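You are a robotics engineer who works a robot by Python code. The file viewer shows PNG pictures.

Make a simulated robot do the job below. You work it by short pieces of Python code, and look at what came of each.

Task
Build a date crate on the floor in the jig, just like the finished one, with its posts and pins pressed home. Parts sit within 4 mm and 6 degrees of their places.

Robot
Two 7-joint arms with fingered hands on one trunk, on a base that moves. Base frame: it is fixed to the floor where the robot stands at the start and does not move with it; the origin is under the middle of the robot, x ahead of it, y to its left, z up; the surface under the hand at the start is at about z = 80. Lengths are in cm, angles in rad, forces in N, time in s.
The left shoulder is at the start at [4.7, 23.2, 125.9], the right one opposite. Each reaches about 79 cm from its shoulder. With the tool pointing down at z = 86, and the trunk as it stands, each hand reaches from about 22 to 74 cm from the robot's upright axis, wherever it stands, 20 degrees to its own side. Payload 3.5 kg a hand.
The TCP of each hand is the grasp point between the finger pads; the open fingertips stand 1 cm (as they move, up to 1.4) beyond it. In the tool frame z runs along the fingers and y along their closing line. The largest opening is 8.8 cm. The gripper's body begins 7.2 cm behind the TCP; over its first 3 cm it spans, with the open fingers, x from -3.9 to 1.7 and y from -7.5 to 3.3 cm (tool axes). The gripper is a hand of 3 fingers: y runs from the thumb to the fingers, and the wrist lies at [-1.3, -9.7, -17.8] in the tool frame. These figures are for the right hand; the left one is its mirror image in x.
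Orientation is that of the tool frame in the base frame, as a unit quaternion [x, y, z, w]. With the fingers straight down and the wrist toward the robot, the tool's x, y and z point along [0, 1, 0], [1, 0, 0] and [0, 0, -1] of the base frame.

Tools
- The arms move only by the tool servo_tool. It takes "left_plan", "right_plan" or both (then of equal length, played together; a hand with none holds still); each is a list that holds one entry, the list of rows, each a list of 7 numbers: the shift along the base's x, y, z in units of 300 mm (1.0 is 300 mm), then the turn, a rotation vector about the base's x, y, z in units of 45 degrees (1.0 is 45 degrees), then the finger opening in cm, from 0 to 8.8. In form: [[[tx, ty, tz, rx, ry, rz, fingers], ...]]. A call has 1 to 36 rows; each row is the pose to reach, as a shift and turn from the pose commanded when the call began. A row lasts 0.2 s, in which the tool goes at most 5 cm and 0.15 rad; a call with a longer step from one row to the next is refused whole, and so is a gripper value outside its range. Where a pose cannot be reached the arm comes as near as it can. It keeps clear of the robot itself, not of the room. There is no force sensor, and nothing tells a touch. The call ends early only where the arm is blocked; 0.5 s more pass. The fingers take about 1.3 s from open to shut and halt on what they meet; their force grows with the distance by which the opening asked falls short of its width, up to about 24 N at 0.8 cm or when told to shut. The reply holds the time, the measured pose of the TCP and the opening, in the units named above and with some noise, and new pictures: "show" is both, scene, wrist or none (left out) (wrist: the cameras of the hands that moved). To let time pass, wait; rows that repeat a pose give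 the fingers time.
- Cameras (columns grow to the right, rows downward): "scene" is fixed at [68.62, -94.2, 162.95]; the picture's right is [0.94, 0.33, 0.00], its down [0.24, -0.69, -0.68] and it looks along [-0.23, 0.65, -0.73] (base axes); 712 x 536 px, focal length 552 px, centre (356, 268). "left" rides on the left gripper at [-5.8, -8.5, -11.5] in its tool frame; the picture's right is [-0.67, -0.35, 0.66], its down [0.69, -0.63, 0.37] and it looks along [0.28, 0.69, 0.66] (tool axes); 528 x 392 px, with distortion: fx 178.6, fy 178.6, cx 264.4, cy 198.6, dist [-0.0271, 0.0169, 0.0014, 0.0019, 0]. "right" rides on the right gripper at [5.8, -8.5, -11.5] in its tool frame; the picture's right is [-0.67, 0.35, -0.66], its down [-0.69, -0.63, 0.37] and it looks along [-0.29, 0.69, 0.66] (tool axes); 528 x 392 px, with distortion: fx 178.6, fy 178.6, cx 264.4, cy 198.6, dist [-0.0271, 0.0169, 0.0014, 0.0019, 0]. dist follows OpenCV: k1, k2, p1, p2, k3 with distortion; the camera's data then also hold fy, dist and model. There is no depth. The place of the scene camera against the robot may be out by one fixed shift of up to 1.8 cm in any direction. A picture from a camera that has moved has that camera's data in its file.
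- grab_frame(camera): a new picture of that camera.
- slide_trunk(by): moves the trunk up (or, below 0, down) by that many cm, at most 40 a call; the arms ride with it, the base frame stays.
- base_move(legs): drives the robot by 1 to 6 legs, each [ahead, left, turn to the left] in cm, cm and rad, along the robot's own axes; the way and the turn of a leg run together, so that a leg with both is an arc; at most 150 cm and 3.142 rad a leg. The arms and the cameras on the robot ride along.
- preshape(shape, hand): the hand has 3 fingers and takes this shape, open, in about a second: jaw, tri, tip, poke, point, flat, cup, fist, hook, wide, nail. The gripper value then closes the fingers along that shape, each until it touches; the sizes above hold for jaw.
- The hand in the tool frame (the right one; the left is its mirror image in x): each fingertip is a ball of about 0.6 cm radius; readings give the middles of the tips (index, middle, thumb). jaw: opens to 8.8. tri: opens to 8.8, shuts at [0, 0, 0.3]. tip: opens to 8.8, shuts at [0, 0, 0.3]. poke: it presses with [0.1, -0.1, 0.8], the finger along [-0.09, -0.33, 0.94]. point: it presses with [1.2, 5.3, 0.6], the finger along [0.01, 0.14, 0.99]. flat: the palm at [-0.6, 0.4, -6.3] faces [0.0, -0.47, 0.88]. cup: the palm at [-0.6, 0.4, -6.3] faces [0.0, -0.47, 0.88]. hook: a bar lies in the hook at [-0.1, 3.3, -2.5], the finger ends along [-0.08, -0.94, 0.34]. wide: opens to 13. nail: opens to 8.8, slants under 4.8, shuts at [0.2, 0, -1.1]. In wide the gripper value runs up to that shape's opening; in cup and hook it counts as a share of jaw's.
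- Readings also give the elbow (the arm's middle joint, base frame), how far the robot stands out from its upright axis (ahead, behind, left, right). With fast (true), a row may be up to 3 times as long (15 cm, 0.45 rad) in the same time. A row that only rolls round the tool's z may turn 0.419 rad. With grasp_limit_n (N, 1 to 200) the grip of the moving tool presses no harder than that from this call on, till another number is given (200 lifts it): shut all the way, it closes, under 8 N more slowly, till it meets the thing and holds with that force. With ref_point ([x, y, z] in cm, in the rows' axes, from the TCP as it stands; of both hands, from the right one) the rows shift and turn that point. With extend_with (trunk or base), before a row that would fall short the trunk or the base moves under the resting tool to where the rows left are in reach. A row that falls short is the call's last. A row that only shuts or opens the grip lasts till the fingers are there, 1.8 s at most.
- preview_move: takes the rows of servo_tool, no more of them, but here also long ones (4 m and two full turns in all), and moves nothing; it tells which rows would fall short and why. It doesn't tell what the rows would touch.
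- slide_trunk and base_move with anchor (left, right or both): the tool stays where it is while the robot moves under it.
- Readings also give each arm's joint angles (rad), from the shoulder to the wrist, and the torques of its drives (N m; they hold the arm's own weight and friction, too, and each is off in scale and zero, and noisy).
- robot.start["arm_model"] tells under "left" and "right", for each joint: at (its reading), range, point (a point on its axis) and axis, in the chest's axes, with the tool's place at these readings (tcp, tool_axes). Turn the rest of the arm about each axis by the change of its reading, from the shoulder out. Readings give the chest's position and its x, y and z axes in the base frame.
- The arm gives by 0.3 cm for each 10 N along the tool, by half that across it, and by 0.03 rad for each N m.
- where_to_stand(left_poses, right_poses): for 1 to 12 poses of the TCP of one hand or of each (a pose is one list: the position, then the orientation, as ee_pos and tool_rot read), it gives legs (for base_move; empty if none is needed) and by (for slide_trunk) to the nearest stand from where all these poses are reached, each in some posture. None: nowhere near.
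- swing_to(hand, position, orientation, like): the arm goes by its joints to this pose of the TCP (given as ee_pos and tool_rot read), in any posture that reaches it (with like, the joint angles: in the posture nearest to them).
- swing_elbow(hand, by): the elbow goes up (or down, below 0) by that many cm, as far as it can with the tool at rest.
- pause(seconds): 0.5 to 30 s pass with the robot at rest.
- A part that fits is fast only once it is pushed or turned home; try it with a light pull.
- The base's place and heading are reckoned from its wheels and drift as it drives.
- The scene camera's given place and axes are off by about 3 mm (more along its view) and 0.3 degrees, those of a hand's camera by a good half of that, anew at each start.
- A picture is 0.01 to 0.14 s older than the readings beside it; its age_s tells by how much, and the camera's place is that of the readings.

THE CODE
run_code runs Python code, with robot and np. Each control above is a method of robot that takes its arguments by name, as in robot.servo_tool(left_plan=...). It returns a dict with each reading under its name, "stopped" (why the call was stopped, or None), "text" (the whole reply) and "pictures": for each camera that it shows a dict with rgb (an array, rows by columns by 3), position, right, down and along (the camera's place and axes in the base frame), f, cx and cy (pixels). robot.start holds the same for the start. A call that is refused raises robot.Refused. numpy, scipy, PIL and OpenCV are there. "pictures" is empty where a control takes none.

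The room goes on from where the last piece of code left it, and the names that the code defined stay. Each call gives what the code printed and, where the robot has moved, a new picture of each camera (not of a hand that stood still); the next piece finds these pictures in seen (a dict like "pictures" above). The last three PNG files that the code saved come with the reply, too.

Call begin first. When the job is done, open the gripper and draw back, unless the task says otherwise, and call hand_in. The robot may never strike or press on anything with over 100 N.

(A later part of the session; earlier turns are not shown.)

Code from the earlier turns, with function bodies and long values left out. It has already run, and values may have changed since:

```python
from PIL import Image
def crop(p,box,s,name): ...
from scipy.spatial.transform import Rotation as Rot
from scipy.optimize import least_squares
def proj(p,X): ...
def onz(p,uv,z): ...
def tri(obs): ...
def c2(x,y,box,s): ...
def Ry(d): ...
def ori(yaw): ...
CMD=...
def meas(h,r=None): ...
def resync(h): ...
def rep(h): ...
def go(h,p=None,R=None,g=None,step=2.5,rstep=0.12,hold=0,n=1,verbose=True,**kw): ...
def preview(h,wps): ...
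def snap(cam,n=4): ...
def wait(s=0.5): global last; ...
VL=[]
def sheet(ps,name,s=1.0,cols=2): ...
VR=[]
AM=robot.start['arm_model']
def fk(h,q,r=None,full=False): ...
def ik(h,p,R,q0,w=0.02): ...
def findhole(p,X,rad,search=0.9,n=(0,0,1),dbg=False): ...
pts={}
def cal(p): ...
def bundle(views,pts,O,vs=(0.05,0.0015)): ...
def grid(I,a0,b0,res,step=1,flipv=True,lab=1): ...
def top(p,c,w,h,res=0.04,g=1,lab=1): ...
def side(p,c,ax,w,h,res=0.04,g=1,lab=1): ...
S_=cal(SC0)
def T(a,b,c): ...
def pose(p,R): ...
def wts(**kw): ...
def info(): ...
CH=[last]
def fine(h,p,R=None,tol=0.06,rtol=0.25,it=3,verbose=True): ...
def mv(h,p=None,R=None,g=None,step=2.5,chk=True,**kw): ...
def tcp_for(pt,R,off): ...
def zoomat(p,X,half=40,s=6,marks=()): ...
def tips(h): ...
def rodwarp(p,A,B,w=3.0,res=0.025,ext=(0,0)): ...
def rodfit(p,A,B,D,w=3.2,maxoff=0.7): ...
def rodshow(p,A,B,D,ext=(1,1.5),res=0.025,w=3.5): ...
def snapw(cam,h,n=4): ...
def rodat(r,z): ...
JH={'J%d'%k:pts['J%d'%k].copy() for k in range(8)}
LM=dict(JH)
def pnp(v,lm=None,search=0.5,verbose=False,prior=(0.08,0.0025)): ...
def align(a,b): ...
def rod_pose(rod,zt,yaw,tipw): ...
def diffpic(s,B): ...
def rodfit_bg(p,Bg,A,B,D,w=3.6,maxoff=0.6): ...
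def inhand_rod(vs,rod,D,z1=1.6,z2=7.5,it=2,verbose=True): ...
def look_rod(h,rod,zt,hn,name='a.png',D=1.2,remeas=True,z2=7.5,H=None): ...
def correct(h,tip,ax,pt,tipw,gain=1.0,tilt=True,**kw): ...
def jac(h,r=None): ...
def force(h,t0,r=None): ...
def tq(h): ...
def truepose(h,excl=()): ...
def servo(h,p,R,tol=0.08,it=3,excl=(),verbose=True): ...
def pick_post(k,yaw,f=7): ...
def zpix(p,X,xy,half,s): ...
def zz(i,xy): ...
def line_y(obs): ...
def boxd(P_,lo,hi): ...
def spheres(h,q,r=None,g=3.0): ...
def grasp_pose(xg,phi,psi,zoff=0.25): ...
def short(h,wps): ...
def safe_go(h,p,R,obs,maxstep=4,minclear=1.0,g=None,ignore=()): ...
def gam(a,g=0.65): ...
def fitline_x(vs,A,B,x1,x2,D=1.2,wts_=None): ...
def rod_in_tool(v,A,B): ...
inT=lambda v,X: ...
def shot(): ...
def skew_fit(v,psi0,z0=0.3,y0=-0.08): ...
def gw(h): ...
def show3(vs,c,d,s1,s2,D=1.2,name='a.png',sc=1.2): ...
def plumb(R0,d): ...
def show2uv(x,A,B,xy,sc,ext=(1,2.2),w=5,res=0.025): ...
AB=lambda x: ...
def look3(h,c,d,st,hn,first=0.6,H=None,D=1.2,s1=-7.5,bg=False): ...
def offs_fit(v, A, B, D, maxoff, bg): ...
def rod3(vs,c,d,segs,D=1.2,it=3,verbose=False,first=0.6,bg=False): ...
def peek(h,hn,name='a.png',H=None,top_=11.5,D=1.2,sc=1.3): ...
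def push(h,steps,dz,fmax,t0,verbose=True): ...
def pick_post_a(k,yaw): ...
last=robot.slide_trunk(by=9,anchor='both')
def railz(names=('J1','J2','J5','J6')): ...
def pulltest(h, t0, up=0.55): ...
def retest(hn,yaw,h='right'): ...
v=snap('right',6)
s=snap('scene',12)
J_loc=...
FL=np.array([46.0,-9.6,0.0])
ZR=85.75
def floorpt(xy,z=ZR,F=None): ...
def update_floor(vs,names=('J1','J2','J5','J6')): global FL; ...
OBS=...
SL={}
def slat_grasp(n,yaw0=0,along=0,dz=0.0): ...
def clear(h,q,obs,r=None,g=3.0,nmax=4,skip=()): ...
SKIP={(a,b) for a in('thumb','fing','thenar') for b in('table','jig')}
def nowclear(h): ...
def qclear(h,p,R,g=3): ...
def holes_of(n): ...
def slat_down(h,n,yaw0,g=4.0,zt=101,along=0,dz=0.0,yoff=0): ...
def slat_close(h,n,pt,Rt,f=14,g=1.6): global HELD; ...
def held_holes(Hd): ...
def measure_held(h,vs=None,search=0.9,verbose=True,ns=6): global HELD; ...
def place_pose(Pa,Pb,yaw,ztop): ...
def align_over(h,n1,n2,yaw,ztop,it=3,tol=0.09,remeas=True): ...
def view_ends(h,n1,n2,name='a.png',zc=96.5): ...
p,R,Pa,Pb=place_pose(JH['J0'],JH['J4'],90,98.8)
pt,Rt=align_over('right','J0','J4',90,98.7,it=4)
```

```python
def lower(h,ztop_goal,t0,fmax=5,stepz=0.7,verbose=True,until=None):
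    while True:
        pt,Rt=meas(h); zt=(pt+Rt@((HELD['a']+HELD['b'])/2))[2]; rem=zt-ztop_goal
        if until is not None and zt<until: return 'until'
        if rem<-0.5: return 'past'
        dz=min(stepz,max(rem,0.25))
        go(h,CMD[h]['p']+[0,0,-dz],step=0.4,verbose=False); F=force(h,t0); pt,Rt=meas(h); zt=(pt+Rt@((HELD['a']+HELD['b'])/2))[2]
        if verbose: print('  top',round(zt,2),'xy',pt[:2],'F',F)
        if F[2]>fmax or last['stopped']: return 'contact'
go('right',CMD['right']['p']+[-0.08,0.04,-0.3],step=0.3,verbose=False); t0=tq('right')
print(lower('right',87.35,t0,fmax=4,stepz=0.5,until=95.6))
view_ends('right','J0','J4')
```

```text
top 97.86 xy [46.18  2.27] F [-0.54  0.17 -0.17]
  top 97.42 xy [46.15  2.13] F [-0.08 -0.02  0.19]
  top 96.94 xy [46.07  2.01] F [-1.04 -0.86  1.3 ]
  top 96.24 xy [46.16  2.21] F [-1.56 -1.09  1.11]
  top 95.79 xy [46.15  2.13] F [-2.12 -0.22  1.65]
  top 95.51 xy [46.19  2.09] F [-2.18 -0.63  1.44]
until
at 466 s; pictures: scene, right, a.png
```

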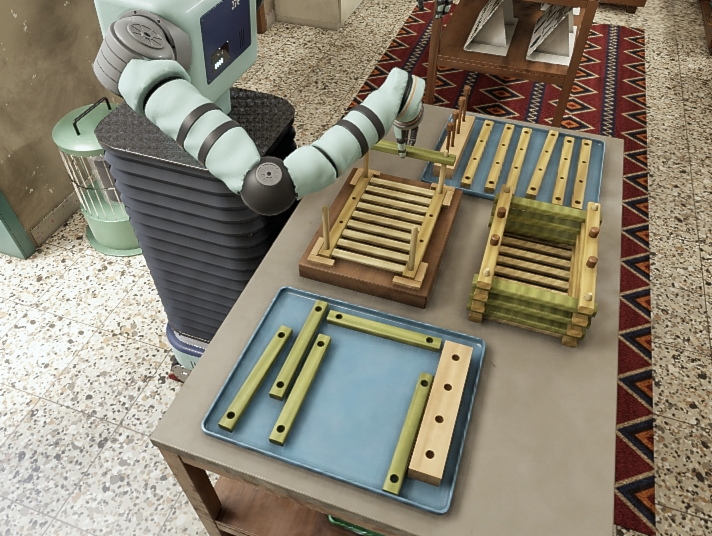

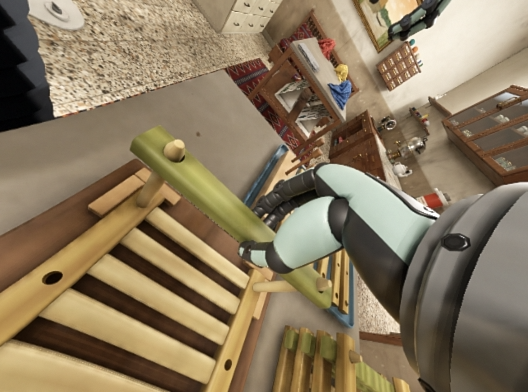

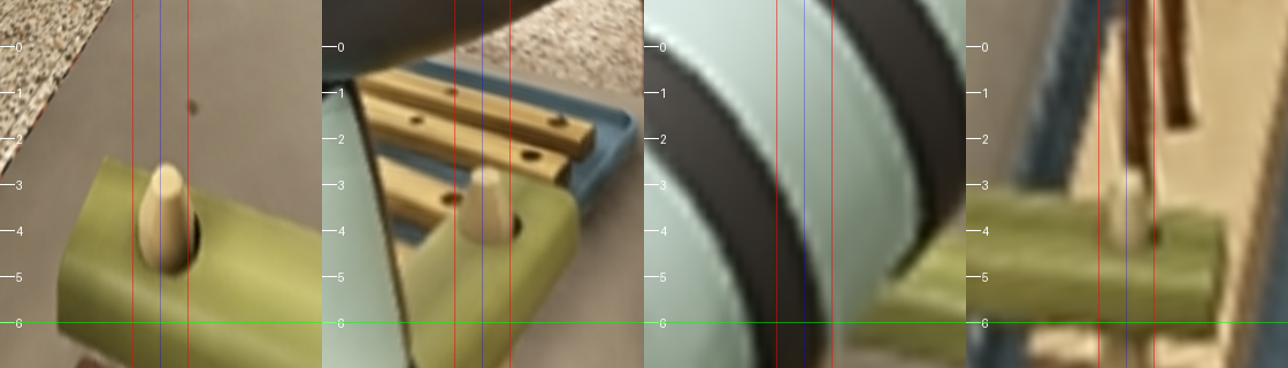

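```python
go('right',CMD['right']['p']+[-0.15,0.12,-0.3],step=0.3,verbose=False)
print(lower('right',87.35,t0,fmax=5,stepz=1.2,until=91)); print(nowclear('right'),last['right_elbow'])
print(qclear('right',CMD['right']['p']+[0,0,-3.5],CMD['right']['R']))
```

```text
top 93.94 xy [45.88  2.29] F [ 0.89  0.7  -0.14]
  top 92.66 xy [45.95  2.26] F [ 0.31 -0.6   0.22]
  top 91.38 xy [46.02  2.27] F [ 0.97 -0.16 -0.11]
  top 90.22 xy [45.92  2.22] F [ 0.27 -0.54  0.11]
until
[(4.0, 'forearm', 'J3'), (4.5, 'body', 'J4'), (5.4, 'body', 'J0')] [30.93, -31.68, 103.98]
(0.0, 0.88, [(1.8, 'forearm', 'J3'), (4.3, 'body', 'J4'), (5.0, 'body', 'jig')])
at 471 s; pictures: scene, right
```

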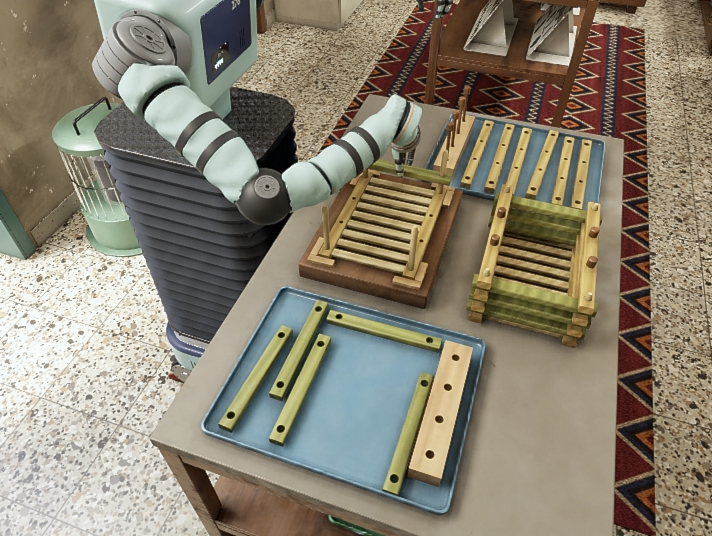

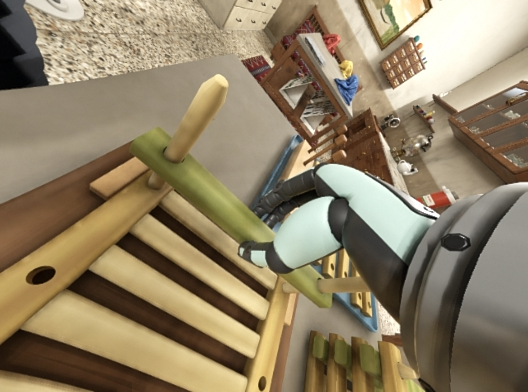

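```python
last=robot.swing_elbow(hand='right',by=4); print(last['stopped'],last['right_elbow']); rep('right'); print(nowclear('right'))
go('right',CMD['right']['p']+[0,0,-0.4],verbose=False); t0=tq('right')
print(lower('right',87.35,t0,fmax=3.5,stepz=0.8)); print(nowclear('right'))
def release(h,g=4.0,zt=102):
    go(h,CMD[h]['p']+[0,0,0.15],verbose=False); go(h,g=g,n=3,verbose=False)
    go(h,CMD[h]['p']+[0,0,2.5],step=0.8,verbose=False); go(h,[*CMD[h]['p'][:2],zt],step=2.5)
release('right')
s=snap('scene',8); v=snap('right'); sheet([side(s,[46,1.1,89],'x',26,10,0.025),side(v,[46,1.1,89],'x',26,10,0.025)],'a.png',cols=1)
```

```text
None [32.77, -32.9, 107.94]
right at [45.96  2.23 89.64] err [0.01 0.05 0.  ] rot err deg [ 0.02 -0.4   0.13] grip 1.94 t 471.7
[(4.6, 'body', 'J4'), (5.4, 'body', 'J0'), (5.6, 'thenar', 'J0')]
  top 89.15 xy [46.05  2.13] F [0.88 0.42 1.2 ]
  top 88.26 xy [45.98  2.24] F [-0.1  -0.43  1.45]
  top 87.55 xy [46.08  2.18] F [ 0.25 -0.21  1.08]
  top 87.34 xy [45.98  2.23] F [0.84 0.62 2.38]
  top 87.23 xy [45.96  2.21] F [-0.47 -1.45  6.08]
contact
[(3.8, 'forearm', 'J3'), (4.4, 'body', 'J4'), (5.1, 'body', 'jig')]
right at [ 45.86   2.23 102.09] err [-0.09  0.05  0.09] rot err deg [ 0.02 -0.17  0.13] grip 3.9 t 481.1
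at 481 s; pictures: scene, right, a.png
```

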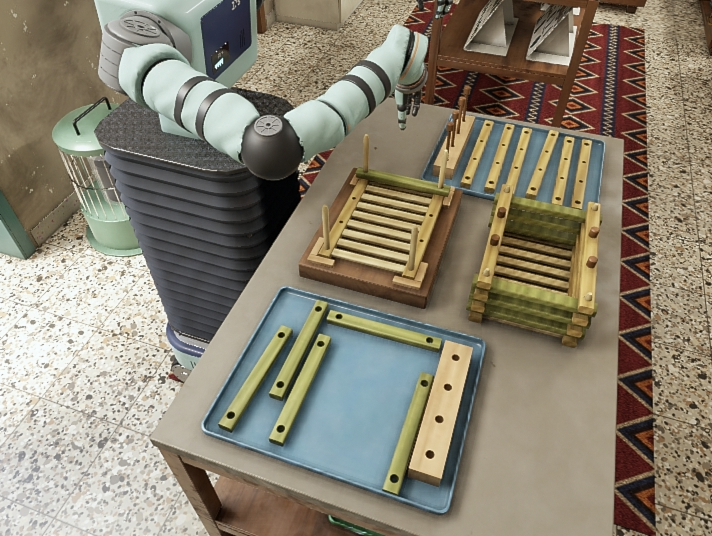

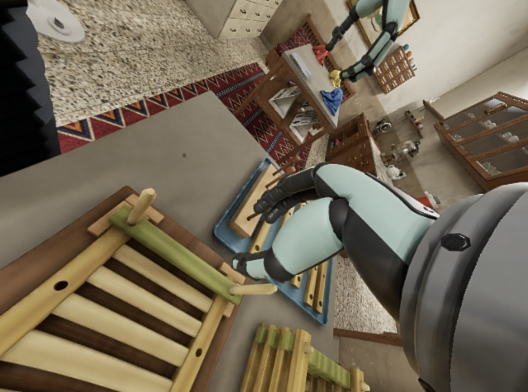

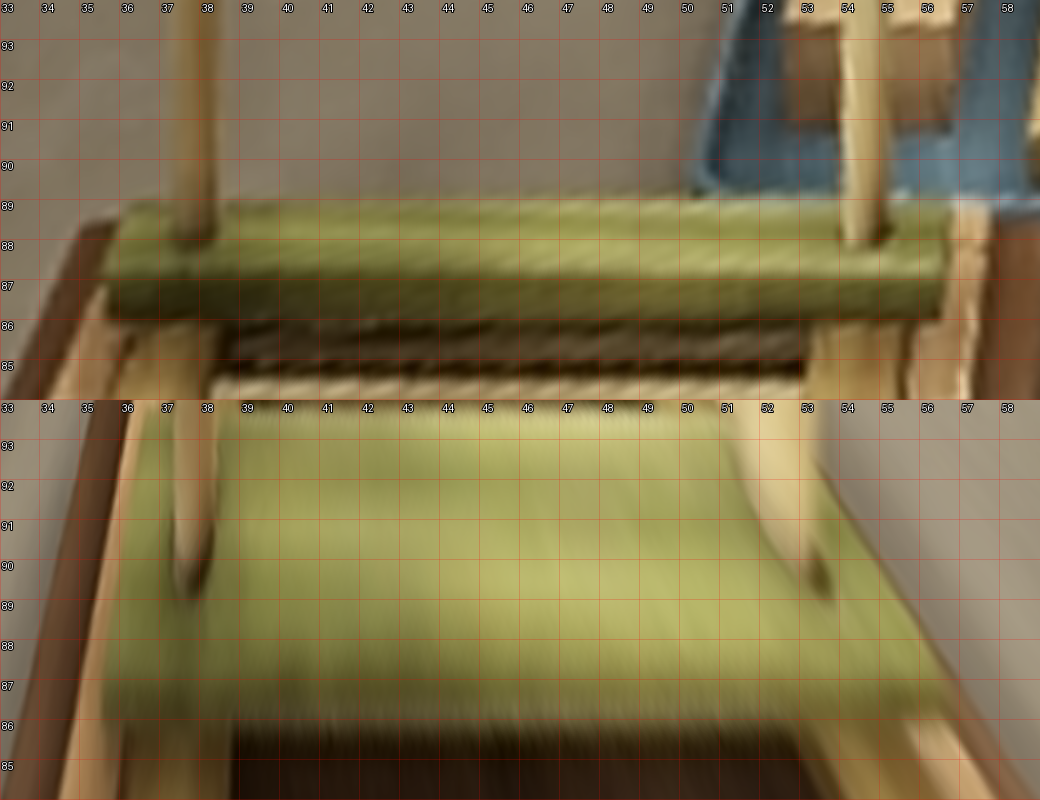

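```python
mv('right',[50,-25,104],ori(90),step=3.5,verbose=False); mv('right',[53,-34,98],ori(90),step=3.5); wait(0.5)
v=snap('right',5); s=snap('scene',10)
sheet([top(s,[51,-46,82.0],46,40,0.042,g=1,lab=2)],'a.png',cols=1)
sheet([top(v,[50,-36,82.0],40,20,0.036,g=1,lab=2)],'b.png',cols=1)
```

```text
right at [ 53.05 -34.    98.02] err [0.05 0.   0.02] rot err deg [ 0.11 -0.34 -0.11] grip 3.9 t 484.9
at 485 s; pictures: scene, right, a.png, b.png
```

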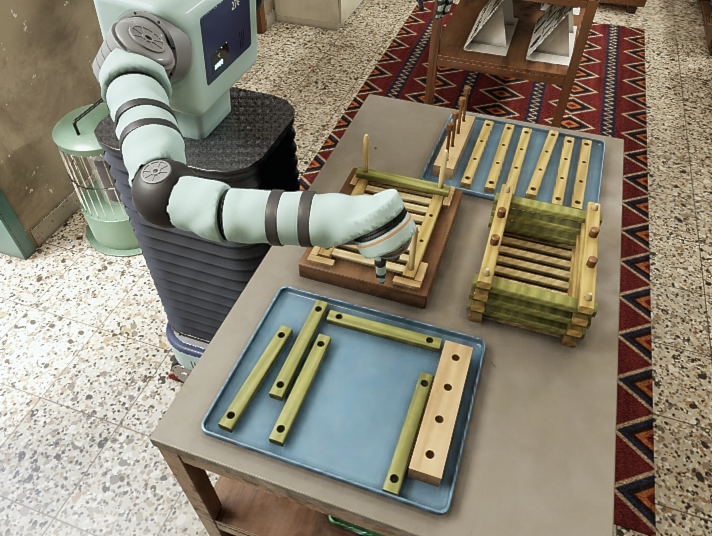

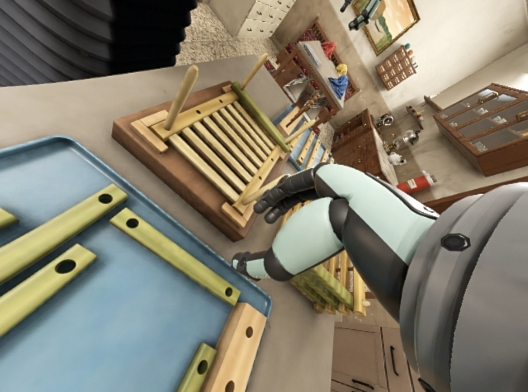

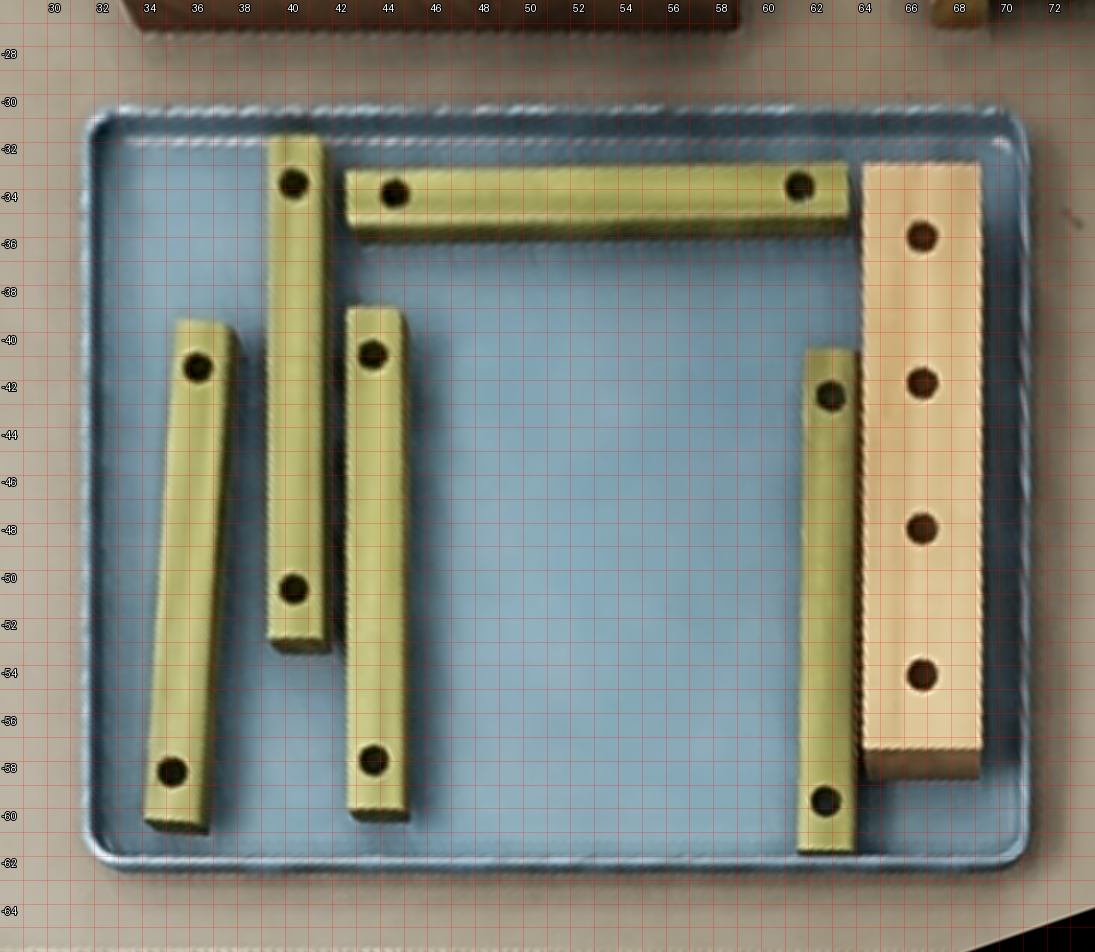

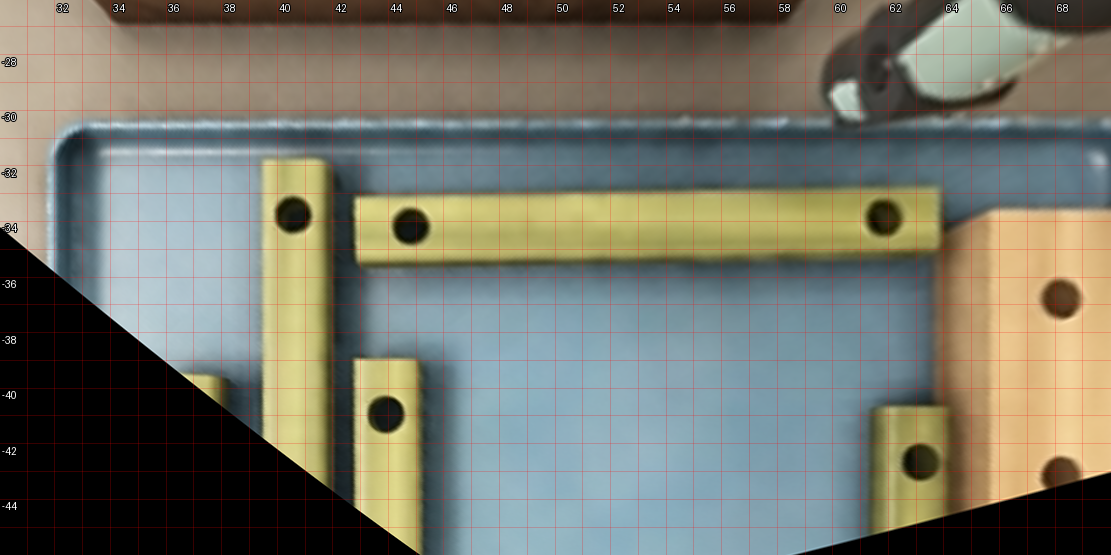

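```python
def slat_pick(h,n,yaw0,g=4.0,yoff=0,drag=0,high=0,dz=0.08,zt=101,lift=10):
    global HELD
    pt,Rt=slat_down(h,n,yaw0,g=g,zt=zt,dz=dz+high,yoff=yoff)
    if drag:
        y=Rt[:,1]; go(h,CMD[h]['p']+y*drag,step=0.4,verbose=False); go(h,CMD[h]['p']+[0,0,-high],step=0.3,hold=1,verbose=False); pt,Rt,_=truepose(h,excl=holes_of(n))
    slat_close(h,n,pt,Rt)
    for k in 'ab': HELD[k][1]=0.0
    go(h,CMD[h]['p']+[0,0,3],step=0.8,verbose=False); go(h,CMD[h]['p']+[0,0,lift-3],step=2,verbose=False)
    return measure_held(h)
pt,Rt,vs=slat_pick('right','G3',90,g=3.6,yoff=-0.25,drag=-1.0,high=0.3,zt=96)
```

```text
servo err [-0.09  0.04  0.09] [-0.3   0.02 -0.05]
servo err [-0.2   0.07  0.  ] [ 0.11  0.12 -0.11]
[(5.4, 'body', 'jig'), (5.7, 'body', 'table'), (6.8, 'fing', 'J7')]
(2.05, [[0.79, 1.67, 0.24], [-0.8, 1.63, 0.28], [0.0, -1.57, 0.15]])
seen [('right', 0), ('right', 1), ('scene', 1)] res 0.15 a [ 8.21  0.09 -0.36] b [-8.76  0.06 -0.51] 2.02
at 497 s; pictures: scene, right
```

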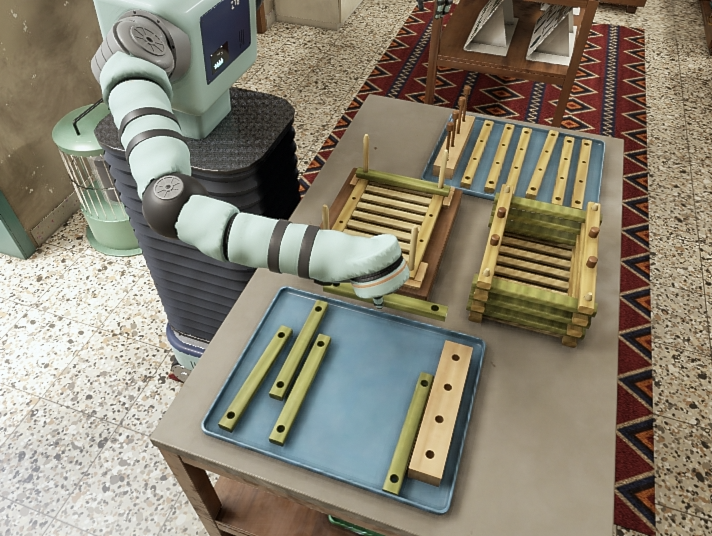

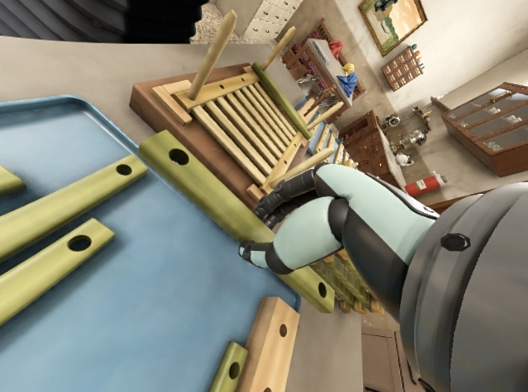

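```python
def align_over(h,n1,n2,yaw,ztop,it=4,tol=0.12):
    for k in range(it):
        if k==0: pt,Rt,vs=measure_held(h,search=0.6)
        else: pt,Rt,_=truepose(h)
        p,R,Pa,Pb=place_pose(JH[n1],JH[n2],yaw,ztop); ea=pt+Rt@HELD['a']-[*Pa[:2],ztop]; eb=pt+Rt@HELD['b']-[*Pb[:2],ztop]
        ok=max(np.abs(ea[:2]).max(),np.abs(eb[:2]).max())<tol and abs(ea[2]-eb[2])<0.3
        if ok or k==it-1: break
        go(h,CMD[h]['p']+(p-pt)*(0.8 if k==0 else 0.6),R@Rt.T@CMD[h]['R'],step=0.5,hold=1,verbose=False)
    print('  ea',ea,'eb',eb,'tries',k); return max(np.linalg.norm(ea[:2]),np.linalg.norm(eb[:2])),pt-meas(h)[0],p
def lower2(h,ztop_goal,pxy,fmax=4.5):
    go(h,CMD[h]['p']+[0,0,-0.3],step=0.3,verbose=False); t0=tq(h); log=[]
    while True:
        pt,Rt=meas(h); zt=(pt+Rt@((HELD['a']+HELD['b'])/2))[2]; rem=zt-ztop_goal
        if rem<-0.6: res='past'; break
        dz=min(0.5 if zt>96 else 1.2,max(rem-0.1,0.25))
        cor=np.clip((pxy[:2]-pt[:2])*0.3,-0.06,0.06)
        go(h,CMD[h]['p']+[cor[0],cor[1],-dz],step=0.45,verbose=False); F=force(h,t0); pt,Rt=meas(h); zt=(pt+Rt@((HELD['a']+HELD['b'])/2))[2]
        log.append('%.2f:%.1f'%(zt,F[2]))
        if F[2]>fmax or last['stopped']: res='seated' if abs(zt-ztop_goal)<0.35 else 'STUCK'; break
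        if nowclear(h)[0][0]<1.0: res='CLOSE'; print(nowclear(h)); break
    print(res,' '.join(log),'F',F); return res
p,R,Pa,Pb=place_pose(JH['J3'],JH['J7'],90,98.8); resync('right')
mv('right',[*CMD['right']['p'][:2],101],step=3,verbose=False); mv('right',p+[0,0,2.5],R,step=3,verbose=False); mv('right',p,R,step=1.2,verbose=False); print(nowclear('right'))
e,dp,p=align_over('right','J3','J7',90,98.7)
view_ends('right','J3','J7',name='b.png')
if e<0.22:
    res=lower2('right',87.35,p-dp)
    if res=='seated': release('right')
s=snap('scene',8); sheet([side(s,[46,-22.9,89],'x',26,10,0.025)],'a.png',cols=1)
```

```text
[(6.9, 'fing', 'J3'), (7.3, 'thumb', 'J3'), (7.6, 'fing', 'J7')]
seen [('right', 0), ('right', 1), ('scene', 0), ('scene', 1)] res 0.22 a [ 8.15 -0.11 -0.56] b [-8.81  0.49 -0.52] 2.1
  ea [ 0.14  0.2  -0.07] eb [0.12 0.16 0.06] tries 3
at 503 s; pictures: scene, right, b.png, a.png
```

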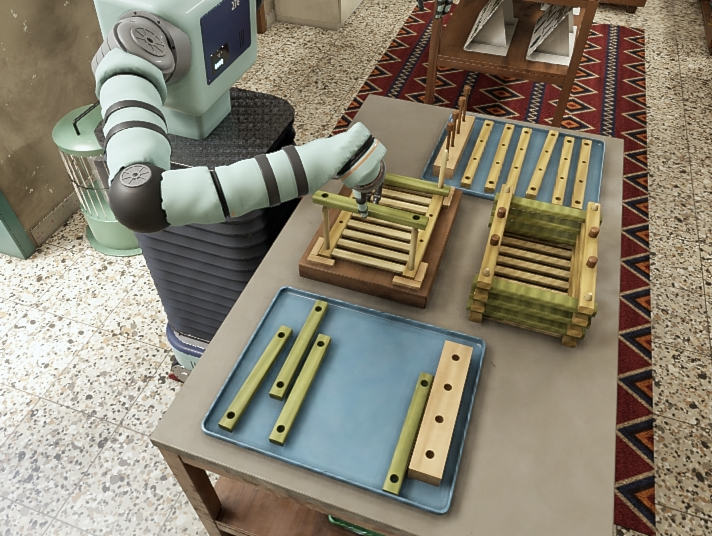

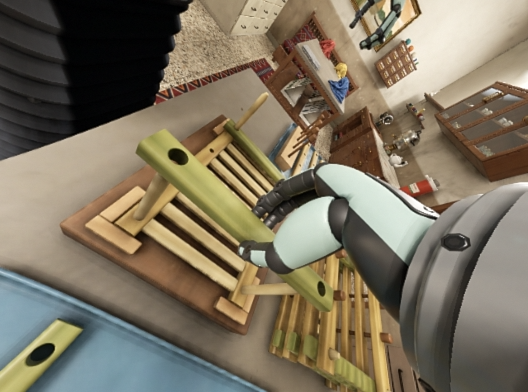

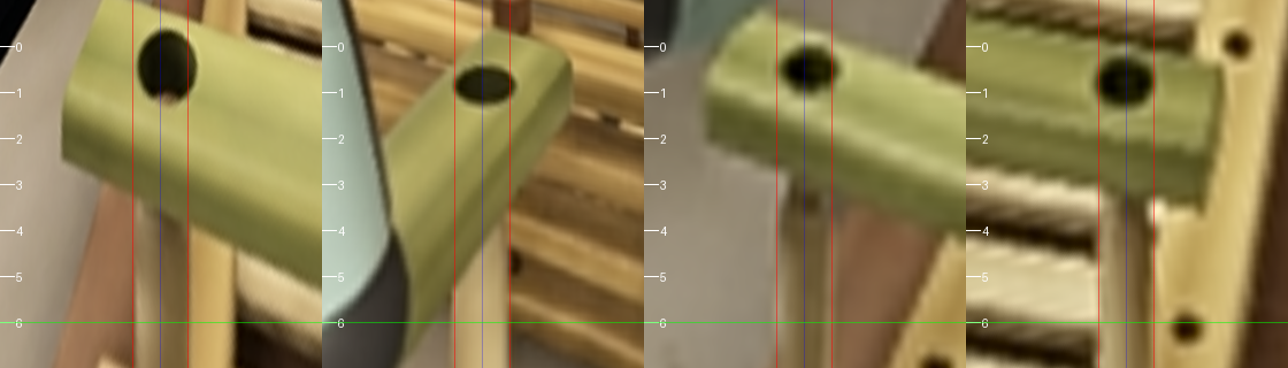

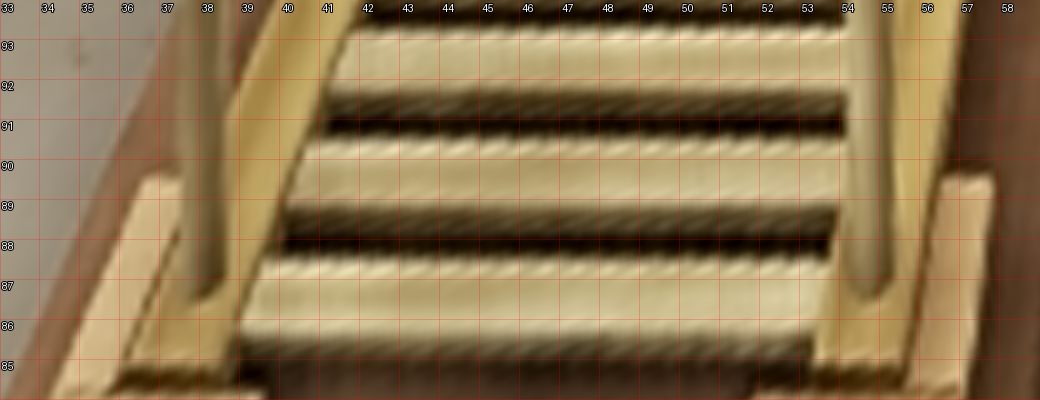

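```python
go('right',CMD['right']['p']+[-0.06,-0.08,0],verbose=False)
res=lower2('right',87.35,p-dp)
if res=='seated': release('right')
s=snap('scene',8); sheet([side(s,[46,-22.9,89],'x',26,10,0.025)],'a.png',cols=1)
```

```text
seated 97.97:0.4 97.20:1.1 96.85:0.1 96.36:0.9 95.85:0.4 94.70:0.3 93.38:0.1 92.33:1.7 91.17:0.8 89.88:1.0 88.69:0.7 87.43:-0.1 87.28:3.2 87.35:5.3 F [2.62 0.46 5.26]
right at [ 45.8  -21.91 101.83] err [ 0.03 -0.19 -0.17] rot err deg [ 0.04 -0.22 -0.09] grip 3.91 t 520.6
at 521 s; pictures: scene, right, a.png
```

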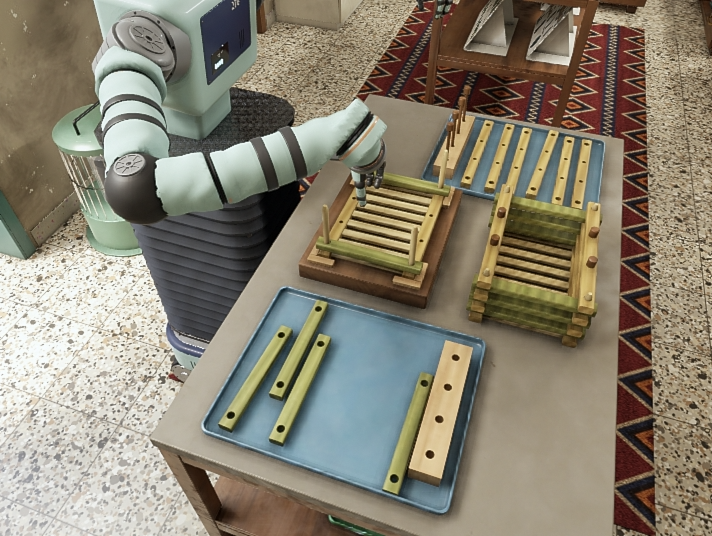

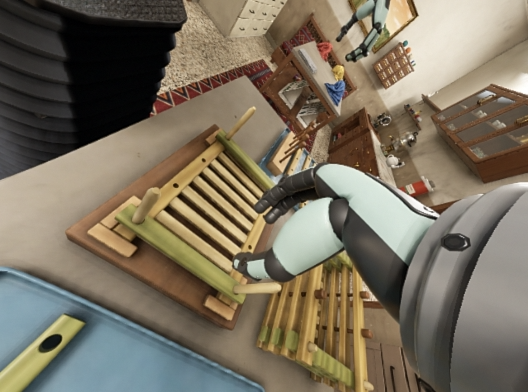

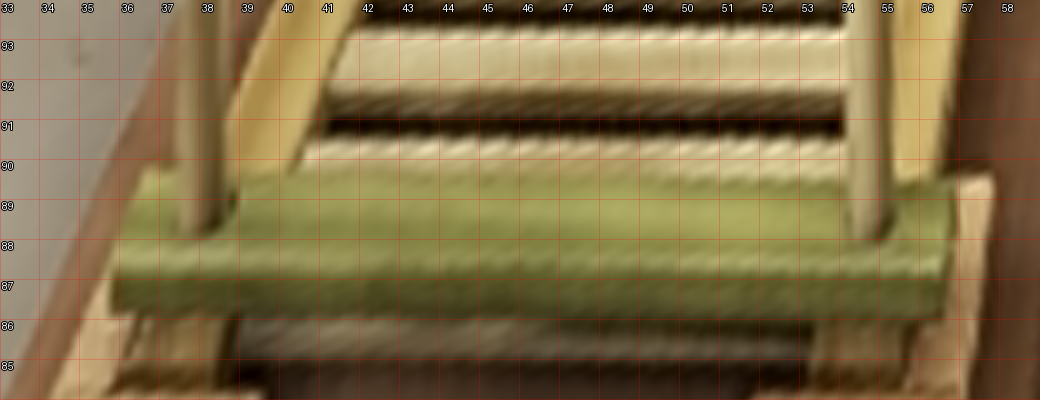

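```python
mv('right',[50,-42,112],ori(20),step=3.5,verbose=False)
tv=np.array([r['trunk travel left (down, up)'][0] for r in CH]); cp=np.array([r['chest position'] for r in CH]); pit=np.array([np.arcsin(-r['chest axes'][0][2]) for r in CH]); o=np.argsort(tv)
def chest_at(tr):
    a=np.interp(tr,tv[o],pit[o]); return {'chest position':[np.interp(tr,tv[o],cp[o,0]),0,np.interp(tr,tv[o],cp[o,2])],'chest axes':Ry(np.degrees(a)).T.tolist()}
def plan_ik(h,p,R,tr,q0,obs=None,elbow_up=0.02):
    r=chest_at(tr); rg=np.array(AM[h]['range']); mid=rg.mean(1); half=(rg[:,1]-rg[:,0])/2
    def f(q):
        pp,RR,P_,_=fk(h,q,r,full=True)
        return np.r_[pp-p,30*Rot.from_matrix(RR@R.T).as_rotvec(),0.2*((q-mid)/half)**3,elbow_up*max(0,112-P_[3][2])]
    s_=least_squares(f,np.clip(q0,rg[:,0]+1e-3,rg[:,1]-1e-3),bounds=(rg[:,0],rg[:,1])); q=s_.x
    return q,round(float(np.linalg.norm(s_.fun[:6])),1),round(float(np.min(np.minimum(q-rg[:,0],rg[:,1]-q))),2),clear(h,q,obs or OBS,r=r,nmax=2,skip=SKIP),fk(h,q,r,full=True)[2][3]
ql=np.array([1.3,1.1,-0.8,1.2,1.6,-1.3,0.6])
for n,trs in[('Y1',(-24,-17)),('Y2',(-17,-12)),('Y3',(-10,-6)),('Y4',(-4,-0.4)),('Y5',(-0.4,))]:
    p,R,yaw=slat_grasp(n,0)
    for tr in trs: print(n,tr,*plan_ik('left',p,R,tr,ql))
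p,R,yaw=slat_grasp('Y5',0)
for tl in(8,15): print('Y5 tilt',tl,*plan_ik('left',p,Ry(-tl)@R,-0.4,ql))
for x in(-8.5,8.5):
    for tr in(-30,-22,-15): print('place',x,tr,*plan_ik('left',floorpt((x,0),88.4),ori(0),tr,np.array([1.5,0.6,-1.3,1.8,1.5,-1.7,2.0])))
print(last['left_joint angles'])
Image.fromarray(top(snap('scene',10),[69,26,82.0],42,34,0.04,g=1,lab=2)).save('a.png')
```

```text
Y1 -24 [ 1.28  0.89 -1.48  1.21  1.19 -0.77  1.13] 0.0 1.08 [(-2.0, 'cam', 'pins'), (-0.3, 'flange', 'pins')] [ 31.74  39.73 111.29]
Y1 -17 [ 1.58  1.11 -1.65  1.51  1.28 -0.84  1.29] 0.0 0.92 [(-2.0, 'cam', 'pins'), (-0.3, 'flange', 'pins')] [ 33.17  42.5  110.87]
Y2 -17 [ 1.63  0.97 -1.71  1.24  1.45 -0.76  1.08] 0.0 0.86 [(2.1, 'cam', 'pins'), (2.2, 'wrist', 'pins')] [ 35.61  38.98 110.46]
Y2 -12 [ 1.9   1.12 -1.83  1.44  1.53 -0.81  1.16] 0.0 0.73 [(2.1, 'cam', 'pins'), (2.2, 'wrist', 'pins')] [ 36.19  40.67 109.76]
Y3 -10 [ 1.99  1.   -1.92  1.12  1.92 -0.74  0.7 ] 0.0 0.64 [(4.9, 'forearm', 'pins'), (5.8, 'body', 'table')] [ 39.13  37.32 107.72]
Y3 -6 [ 2.23  1.12 -2.02  1.27  1.95 -0.79  0.76] 0.0 0.55 [(4.6, 'forearm', 'pins'), (5.8, 'body', 'table')] [ 39.29  38.72 106.65]
Y4 -4 [ 2.29  0.96 -2.05  1.    2.13 -0.88  0.7 ] 0.0 0.51 [(4.5, 'forearm', 'pins'), (5.8, 'body', 'table')] [ 42.81  34.18 103.92]
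Y4 -0.4 [ 2.52  1.04 -2.12  1.1   2.17 -0.95  0.75] 0.0 0.44 [(3.7, 'forearm', 'pins'), (5.8, 'body', 'table')] [ 42.93  35.28 102.39]
Y5 -0.4 [ 2.38  0.87 -2.01  0.71  2.32 -1.06  0.55] 0.0 0.54 [(1.7, 'forearm', 'pins'), (4.3, 'upperarm', 'pins')] [45.98 31.18 98.84]
Y5 tilt 8 [ 2.47  0.97 -2.15  0.98  2.12 -0.77  0.68] 0.0 0.41 [(2.6, 'forearm', 'pins'), (5.8, 'body', 'table')] [ 44.26  33.66 101.11]
Y5 tilt 15 [ 2.52  1.02 -2.23  1.15  1.82 -0.58  0.9 ] 0.0 0.34 [(2.1, 'forearm', 'pins'), (5.3, 'body', 'table')] [ 43.17  35.02 102.17]
place -8.5 -30 [ 1.27  0.16 -1.51  1.69  1.17 -1.96  2.5 ] 0.0 0.51 [(7.2, 'body', 'J0'), (7.3, 'body', 'jig')] [ 32.3   19.45 111.41]
place -8.5 -22 [ 1.79  0.23 -1.62  1.89  1.53 -1.88  2.74] 0.0 0.27 [(7.2, 'body', 'J0'), (7.3, 'body', 'jig')] [ 37.12  16.87 116.12]
place -8.5 -15 [ 2.26  0.3  -1.66  2.01  1.77 -1.7   2.77] 0.0 0.23 [(7.2, 'body', 'J0'), (7.3, 'body', 'jig')] [ 37.22  15.02 119.87]
place 8.5 -30 [ 1.29  0.06 -1.29  1.01  0.97 -1.43  1.77] 0.0 0.46 [(6.4, 'fing', 'sample'), (7.2, 'body', 'J4')] [ 31.92  16.52 111.97]
place 8.5 -22 [ 1.62  0.24 -1.44  1.31  1.31 -1.57  2.01] 0.0 0.65 [(6.4, 'fing', 'sample'), (7.2, 'body', 'J4')] [ 37.2   18.68 111.69]
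place 8.5 -15 [ 1.95  0.37 -1.51  1.5   1.56 -1.63  2.14] 0.0 0.77 [(6.4, 'fing', 'sample'), (7.2, 'body', 'J4')] [ 40.29  19.37 111.67]
[0.318, 1.614, 0.112, 2.079, 2.096, -1.396, 0.499]
at 523 s; pictures: scene, right, a.png
```

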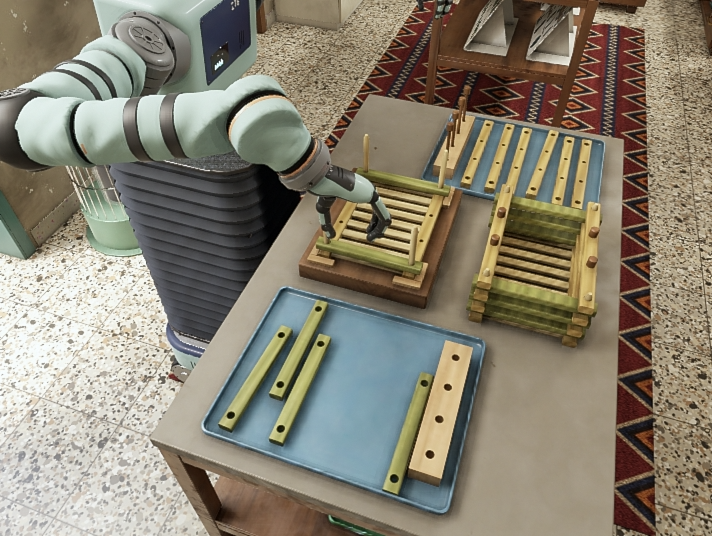

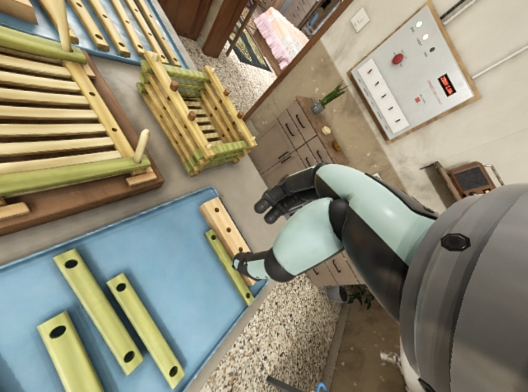

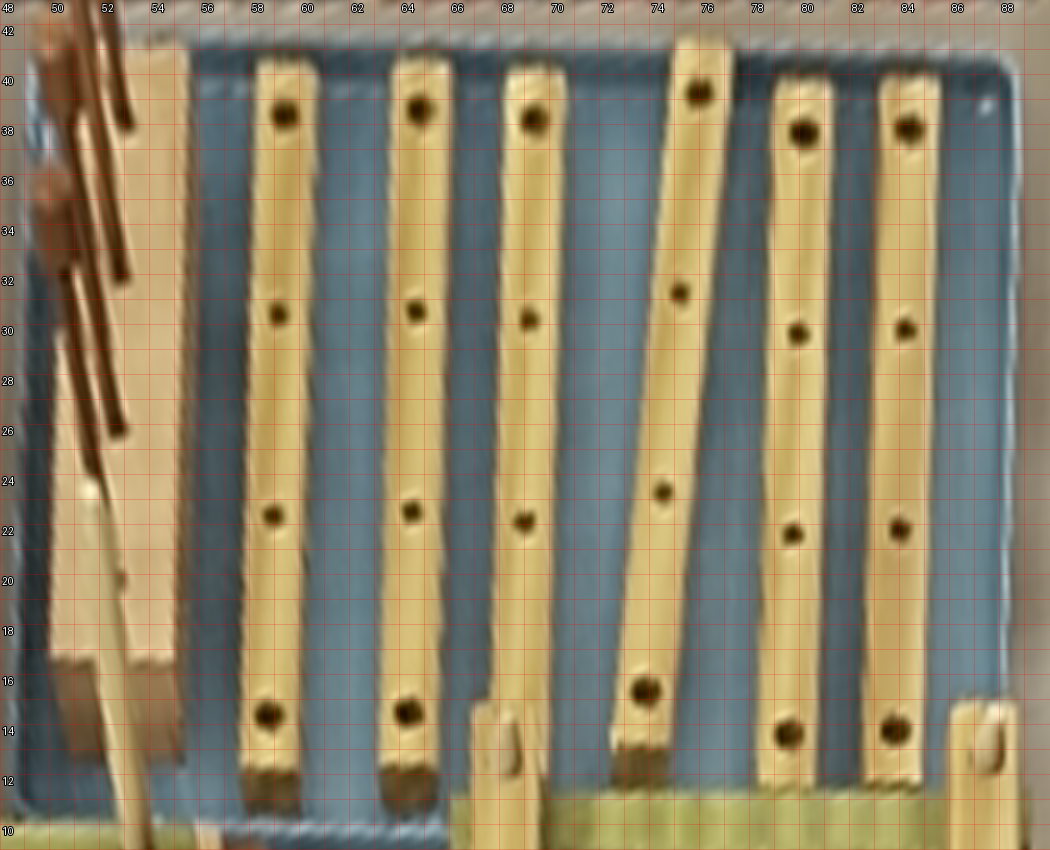

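```python
A_=cal(VL[6]); C_=cal(VR[-2])
ha=[(686,311),(482,434),(271,562),(112,655)]; hc=[(553,519),(473,379),(375,205),(289,48)]; hs_=[(203,270),(228,211),(261,140),(286,88)]
ba=[(768,311),(583,417),(423,511),None]; bc=[(459,694),(385,565),(313,437),(237,306)]; bs_=[(184,445),(214,378),(242,314),(269,254)]
PINT=[];PINB=[]
for k in range(4):
    X,e=tri([(A_,c2(*ha[k],(240,220),5)),(C_,c2(*hc[k],(100,0),5)),(S_,c2(*hs_[k],(410,70),5))]); PINT.append(X); print('head',X,np.abs(e).max())
    X,e=tri(([(A_,c2(*ba[k],(240,220),5))] if ba[k] else [])+[(C_,c2(*bc[k],(100,0),5)),(S_,c2(*bs_[k],(410,70),5))]); PINB.append(X); print('  base',X,np.abs(e).max())
OBS.pop('pins'); OBS['pinblock']=([50.3,13.8,80],[55.4,38.6,83.8])
for k in range(4): OBS['pin%d'%k]=(PINT[k]-[.75,.75,9],PINT[k]+[.75,.75,0.1])
for n,tr in[('Y0',-24),('Y1',-20),('Y2',-14)]:
    p,R,yaw=slat_grasp(n,0); print(n,tr,*plan_ik('left',p,R,tr,ql))
```

```text
head [52.55 17.67 93.18] 0.9
  base [52.9  17.25 83.98] 0.7
head [52.61 22.85 93.23] 1.6
  base [53.07 23.27 83.89] 0.8
head [52.76 29.23 93.32] 1.7
  base [53.23 29.24 83.87] 0.5
head [52.94 34.81 93.28] 1.3
  base [53.34 35.24 83.8 ] 0.0
Y0 -24 [ 1.2   1.03 -1.43  1.52  1.02 -0.88  1.36] 0.0 0.99 [(-2.2, 'flange', 'pin2'), (-1.1, 'body', 'pin2')] [ 28.87  43.58 111.46]
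Y1 -20 [ 1.45  1.02 -1.58  1.39  1.24 -0.81  1.24] 0.0 0.98 [(0.3, 'cam', 'pin1'), (0.5, 'wrist', 'pin2')] [ 32.65  41.51 111.09]
Y2 -14 [ 1.79  1.06 -1.78  1.37  1.49 -0.79  1.13] 0.0 0.78 [(2.8, 'wrist', 'pin2'), (3.2, 'forearm', 'pin2')] [ 36.04  40.11 110.11]
at 523 s; pictures: none, as the robot has not moved
```

```python
def trunk_to(tr):
    global last
    by=-(tr-last['trunk travel left (down, up)'][0])
    if abs(by)>0.8:
        last=robot.slide_trunk(by=float(by),anchor='both')
        if last['stopped']: print('TRUNK',last['stopped'])
    resync('left'); resync('right'); print('trunk',last['trunk travel left (down, up)'],last['chest position'])
def elbow(h,by):
    global last
    last=robot.swing_elbow(hand=h,by=by); print('elbow',last[h+'_elbow'],last['stopped'],last[h+'_joint angles'])
def careful(h,p,R,maxstep=3,minclear=1.0,g=None):
    p=np.array(p,float); p0=CMD[h]['p'].copy(); R0=CMD[h]['R'].copy(); rv=Rot.from_matrix(R@R0.T).as_rotvec()
    n=max(1,int(np.ceil(np.linalg.norm(p-p0)/maxstep)),int(np.ceil(np.linalg.norm(rv)/0.25)))
    t=preview(h,[dict(p=p,R=R)]).split('\n')[0]
    if 'every' not in t: raise RuntimeError(t)
    for i in range(1,n+1):
        pi=p0+(p-p0)*i/n; Ri=Rot.from_rotvec(rv*i/n).as_matrix()@R0; c=qclear(h,pi,Ri,g=CMD[h]['g'])[2]
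        if c[0][0]<minclear: raise RuntimeError(('too close',c,pi))
        r=go(h,pi,Ri,g,step=2,verbose=False)
        if r['stopped']: raise RuntimeError('stopped')
    print(h,meas(h)[0],'elbow',last[h+'_elbow'],nowclear(h))
mv('right',[56,-42,105],ori(10),verbose=False)
resync('left'); mv('left',[56,26,106],ori(0),g=3.6,step=3.5); trunk_to(-14)
p,R,yaw=slat_grasp('Y2',0); careful('left',p+[0,0,18],R); info(); print(qclear('left',p,R))
```

```text
left at [ 55.83  26.02 105.91] err [-0.17  0.02 -0.09] rot err deg [-0.16 -0.32 -0.16] grip 3.61 t 526.1
trunk [-14.0, 31.5] [5.06, -0.01, 106.42]
left [69.3  25.88 99.48] elbow [36.4, 39.66, 104.92] [(12.7, 'forearm', 'pin3'), (13.3, 'forearm', 'pin2'), (13.4, 'thumb', 'pin2')]
chest [5.23, -0.11, 106.21] pitch 15.1 [-14.0, 31.5] base [-0.05, -0.06, 0.001] out [74.7, 23.5, 47.4, 58.0]
  left [69.3, 25.88, 99.48] [1.491, 0.96, -0.613, 1.339, 1.564, -1.794, 1.079] elbow [36.4, 39.66, 104.92]
  right [55.98, -42.38, 104.94] [1.351, 1.721, -0.709, 1.625, 2.128, -1.478, 0.597] elbow [19.9, -51.43, 113.08]
(0.0, 1.14, [(1.2, 'forearm', 'pin2'), (1.6, 'forearm', 'pin3'), (2.8, 'wrist', 'pin2')])
at 534 s; pictures: scene, right, left
```

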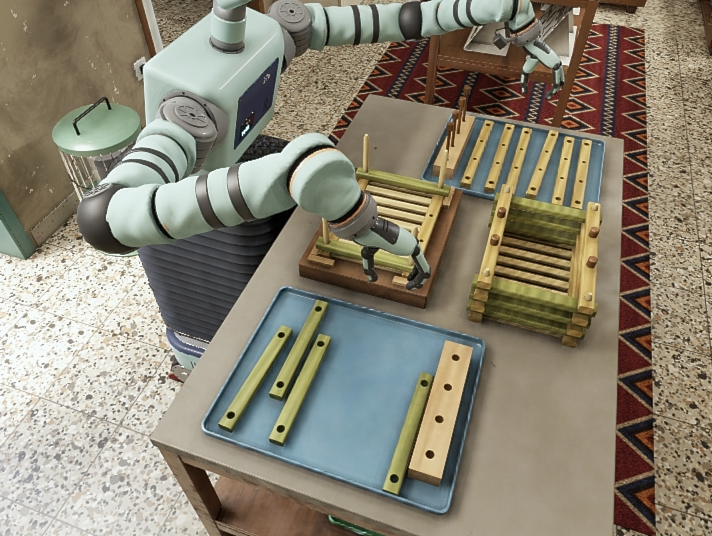

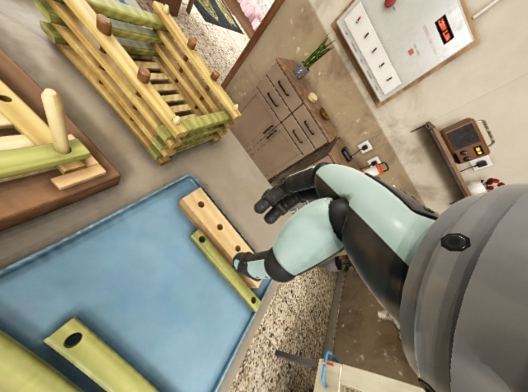

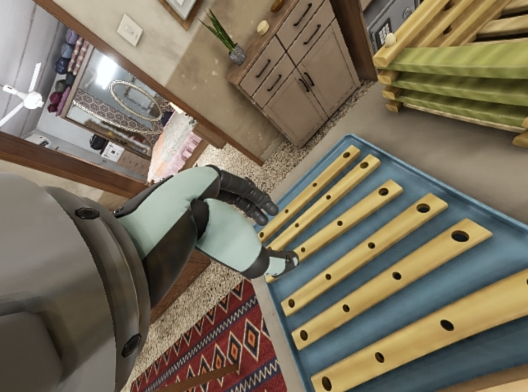

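```python
elbow('left',11)
p,R,yaw=slat_grasp('Y2',0,dz=0.08); p=p+R[:,1]*0.15
careful('left',p+[0,0,8],R); careful('left',p+[0,0,3],R); servo('left',p+[0,0,3],R,tol=0.15,it=1); print(qclear('left',p,R))
s=snap('scene',6); crop(s,(400,0,620,220),4.5,'a.png')
```

```text
elbow [33.47, 40.93, 115.93] None [1.969, 1.168, -1.531, 1.347, 1.834, -1.232, 1.007]
left [69.5  26.02 89.69] elbow [34.86, 41.48, 111.86] [(7.7, 'cam', 'pin1'), (7.9, 'cam', 'pin0'), (9.2, 'flange', 'pin2')]
left [69.43 25.82 84.69] elbow [35.4, 41.19, 109.68] [(4.8, 'wrist', 'pin2'), (4.9, 'cam', 'pin1'), (5.0, 'cam', 'pin0')]
servo err [ 0.07  0.02 -0.09] [0.02 0.05 0.  ]
(0.0, 1.15, [(1.7, 'forearm', 'pin2'), (2.2, 'forearm', 'pin3'), (3.0, 'wrist', 'pin2')])
at 541 s; pictures: scene, left, a.png
```

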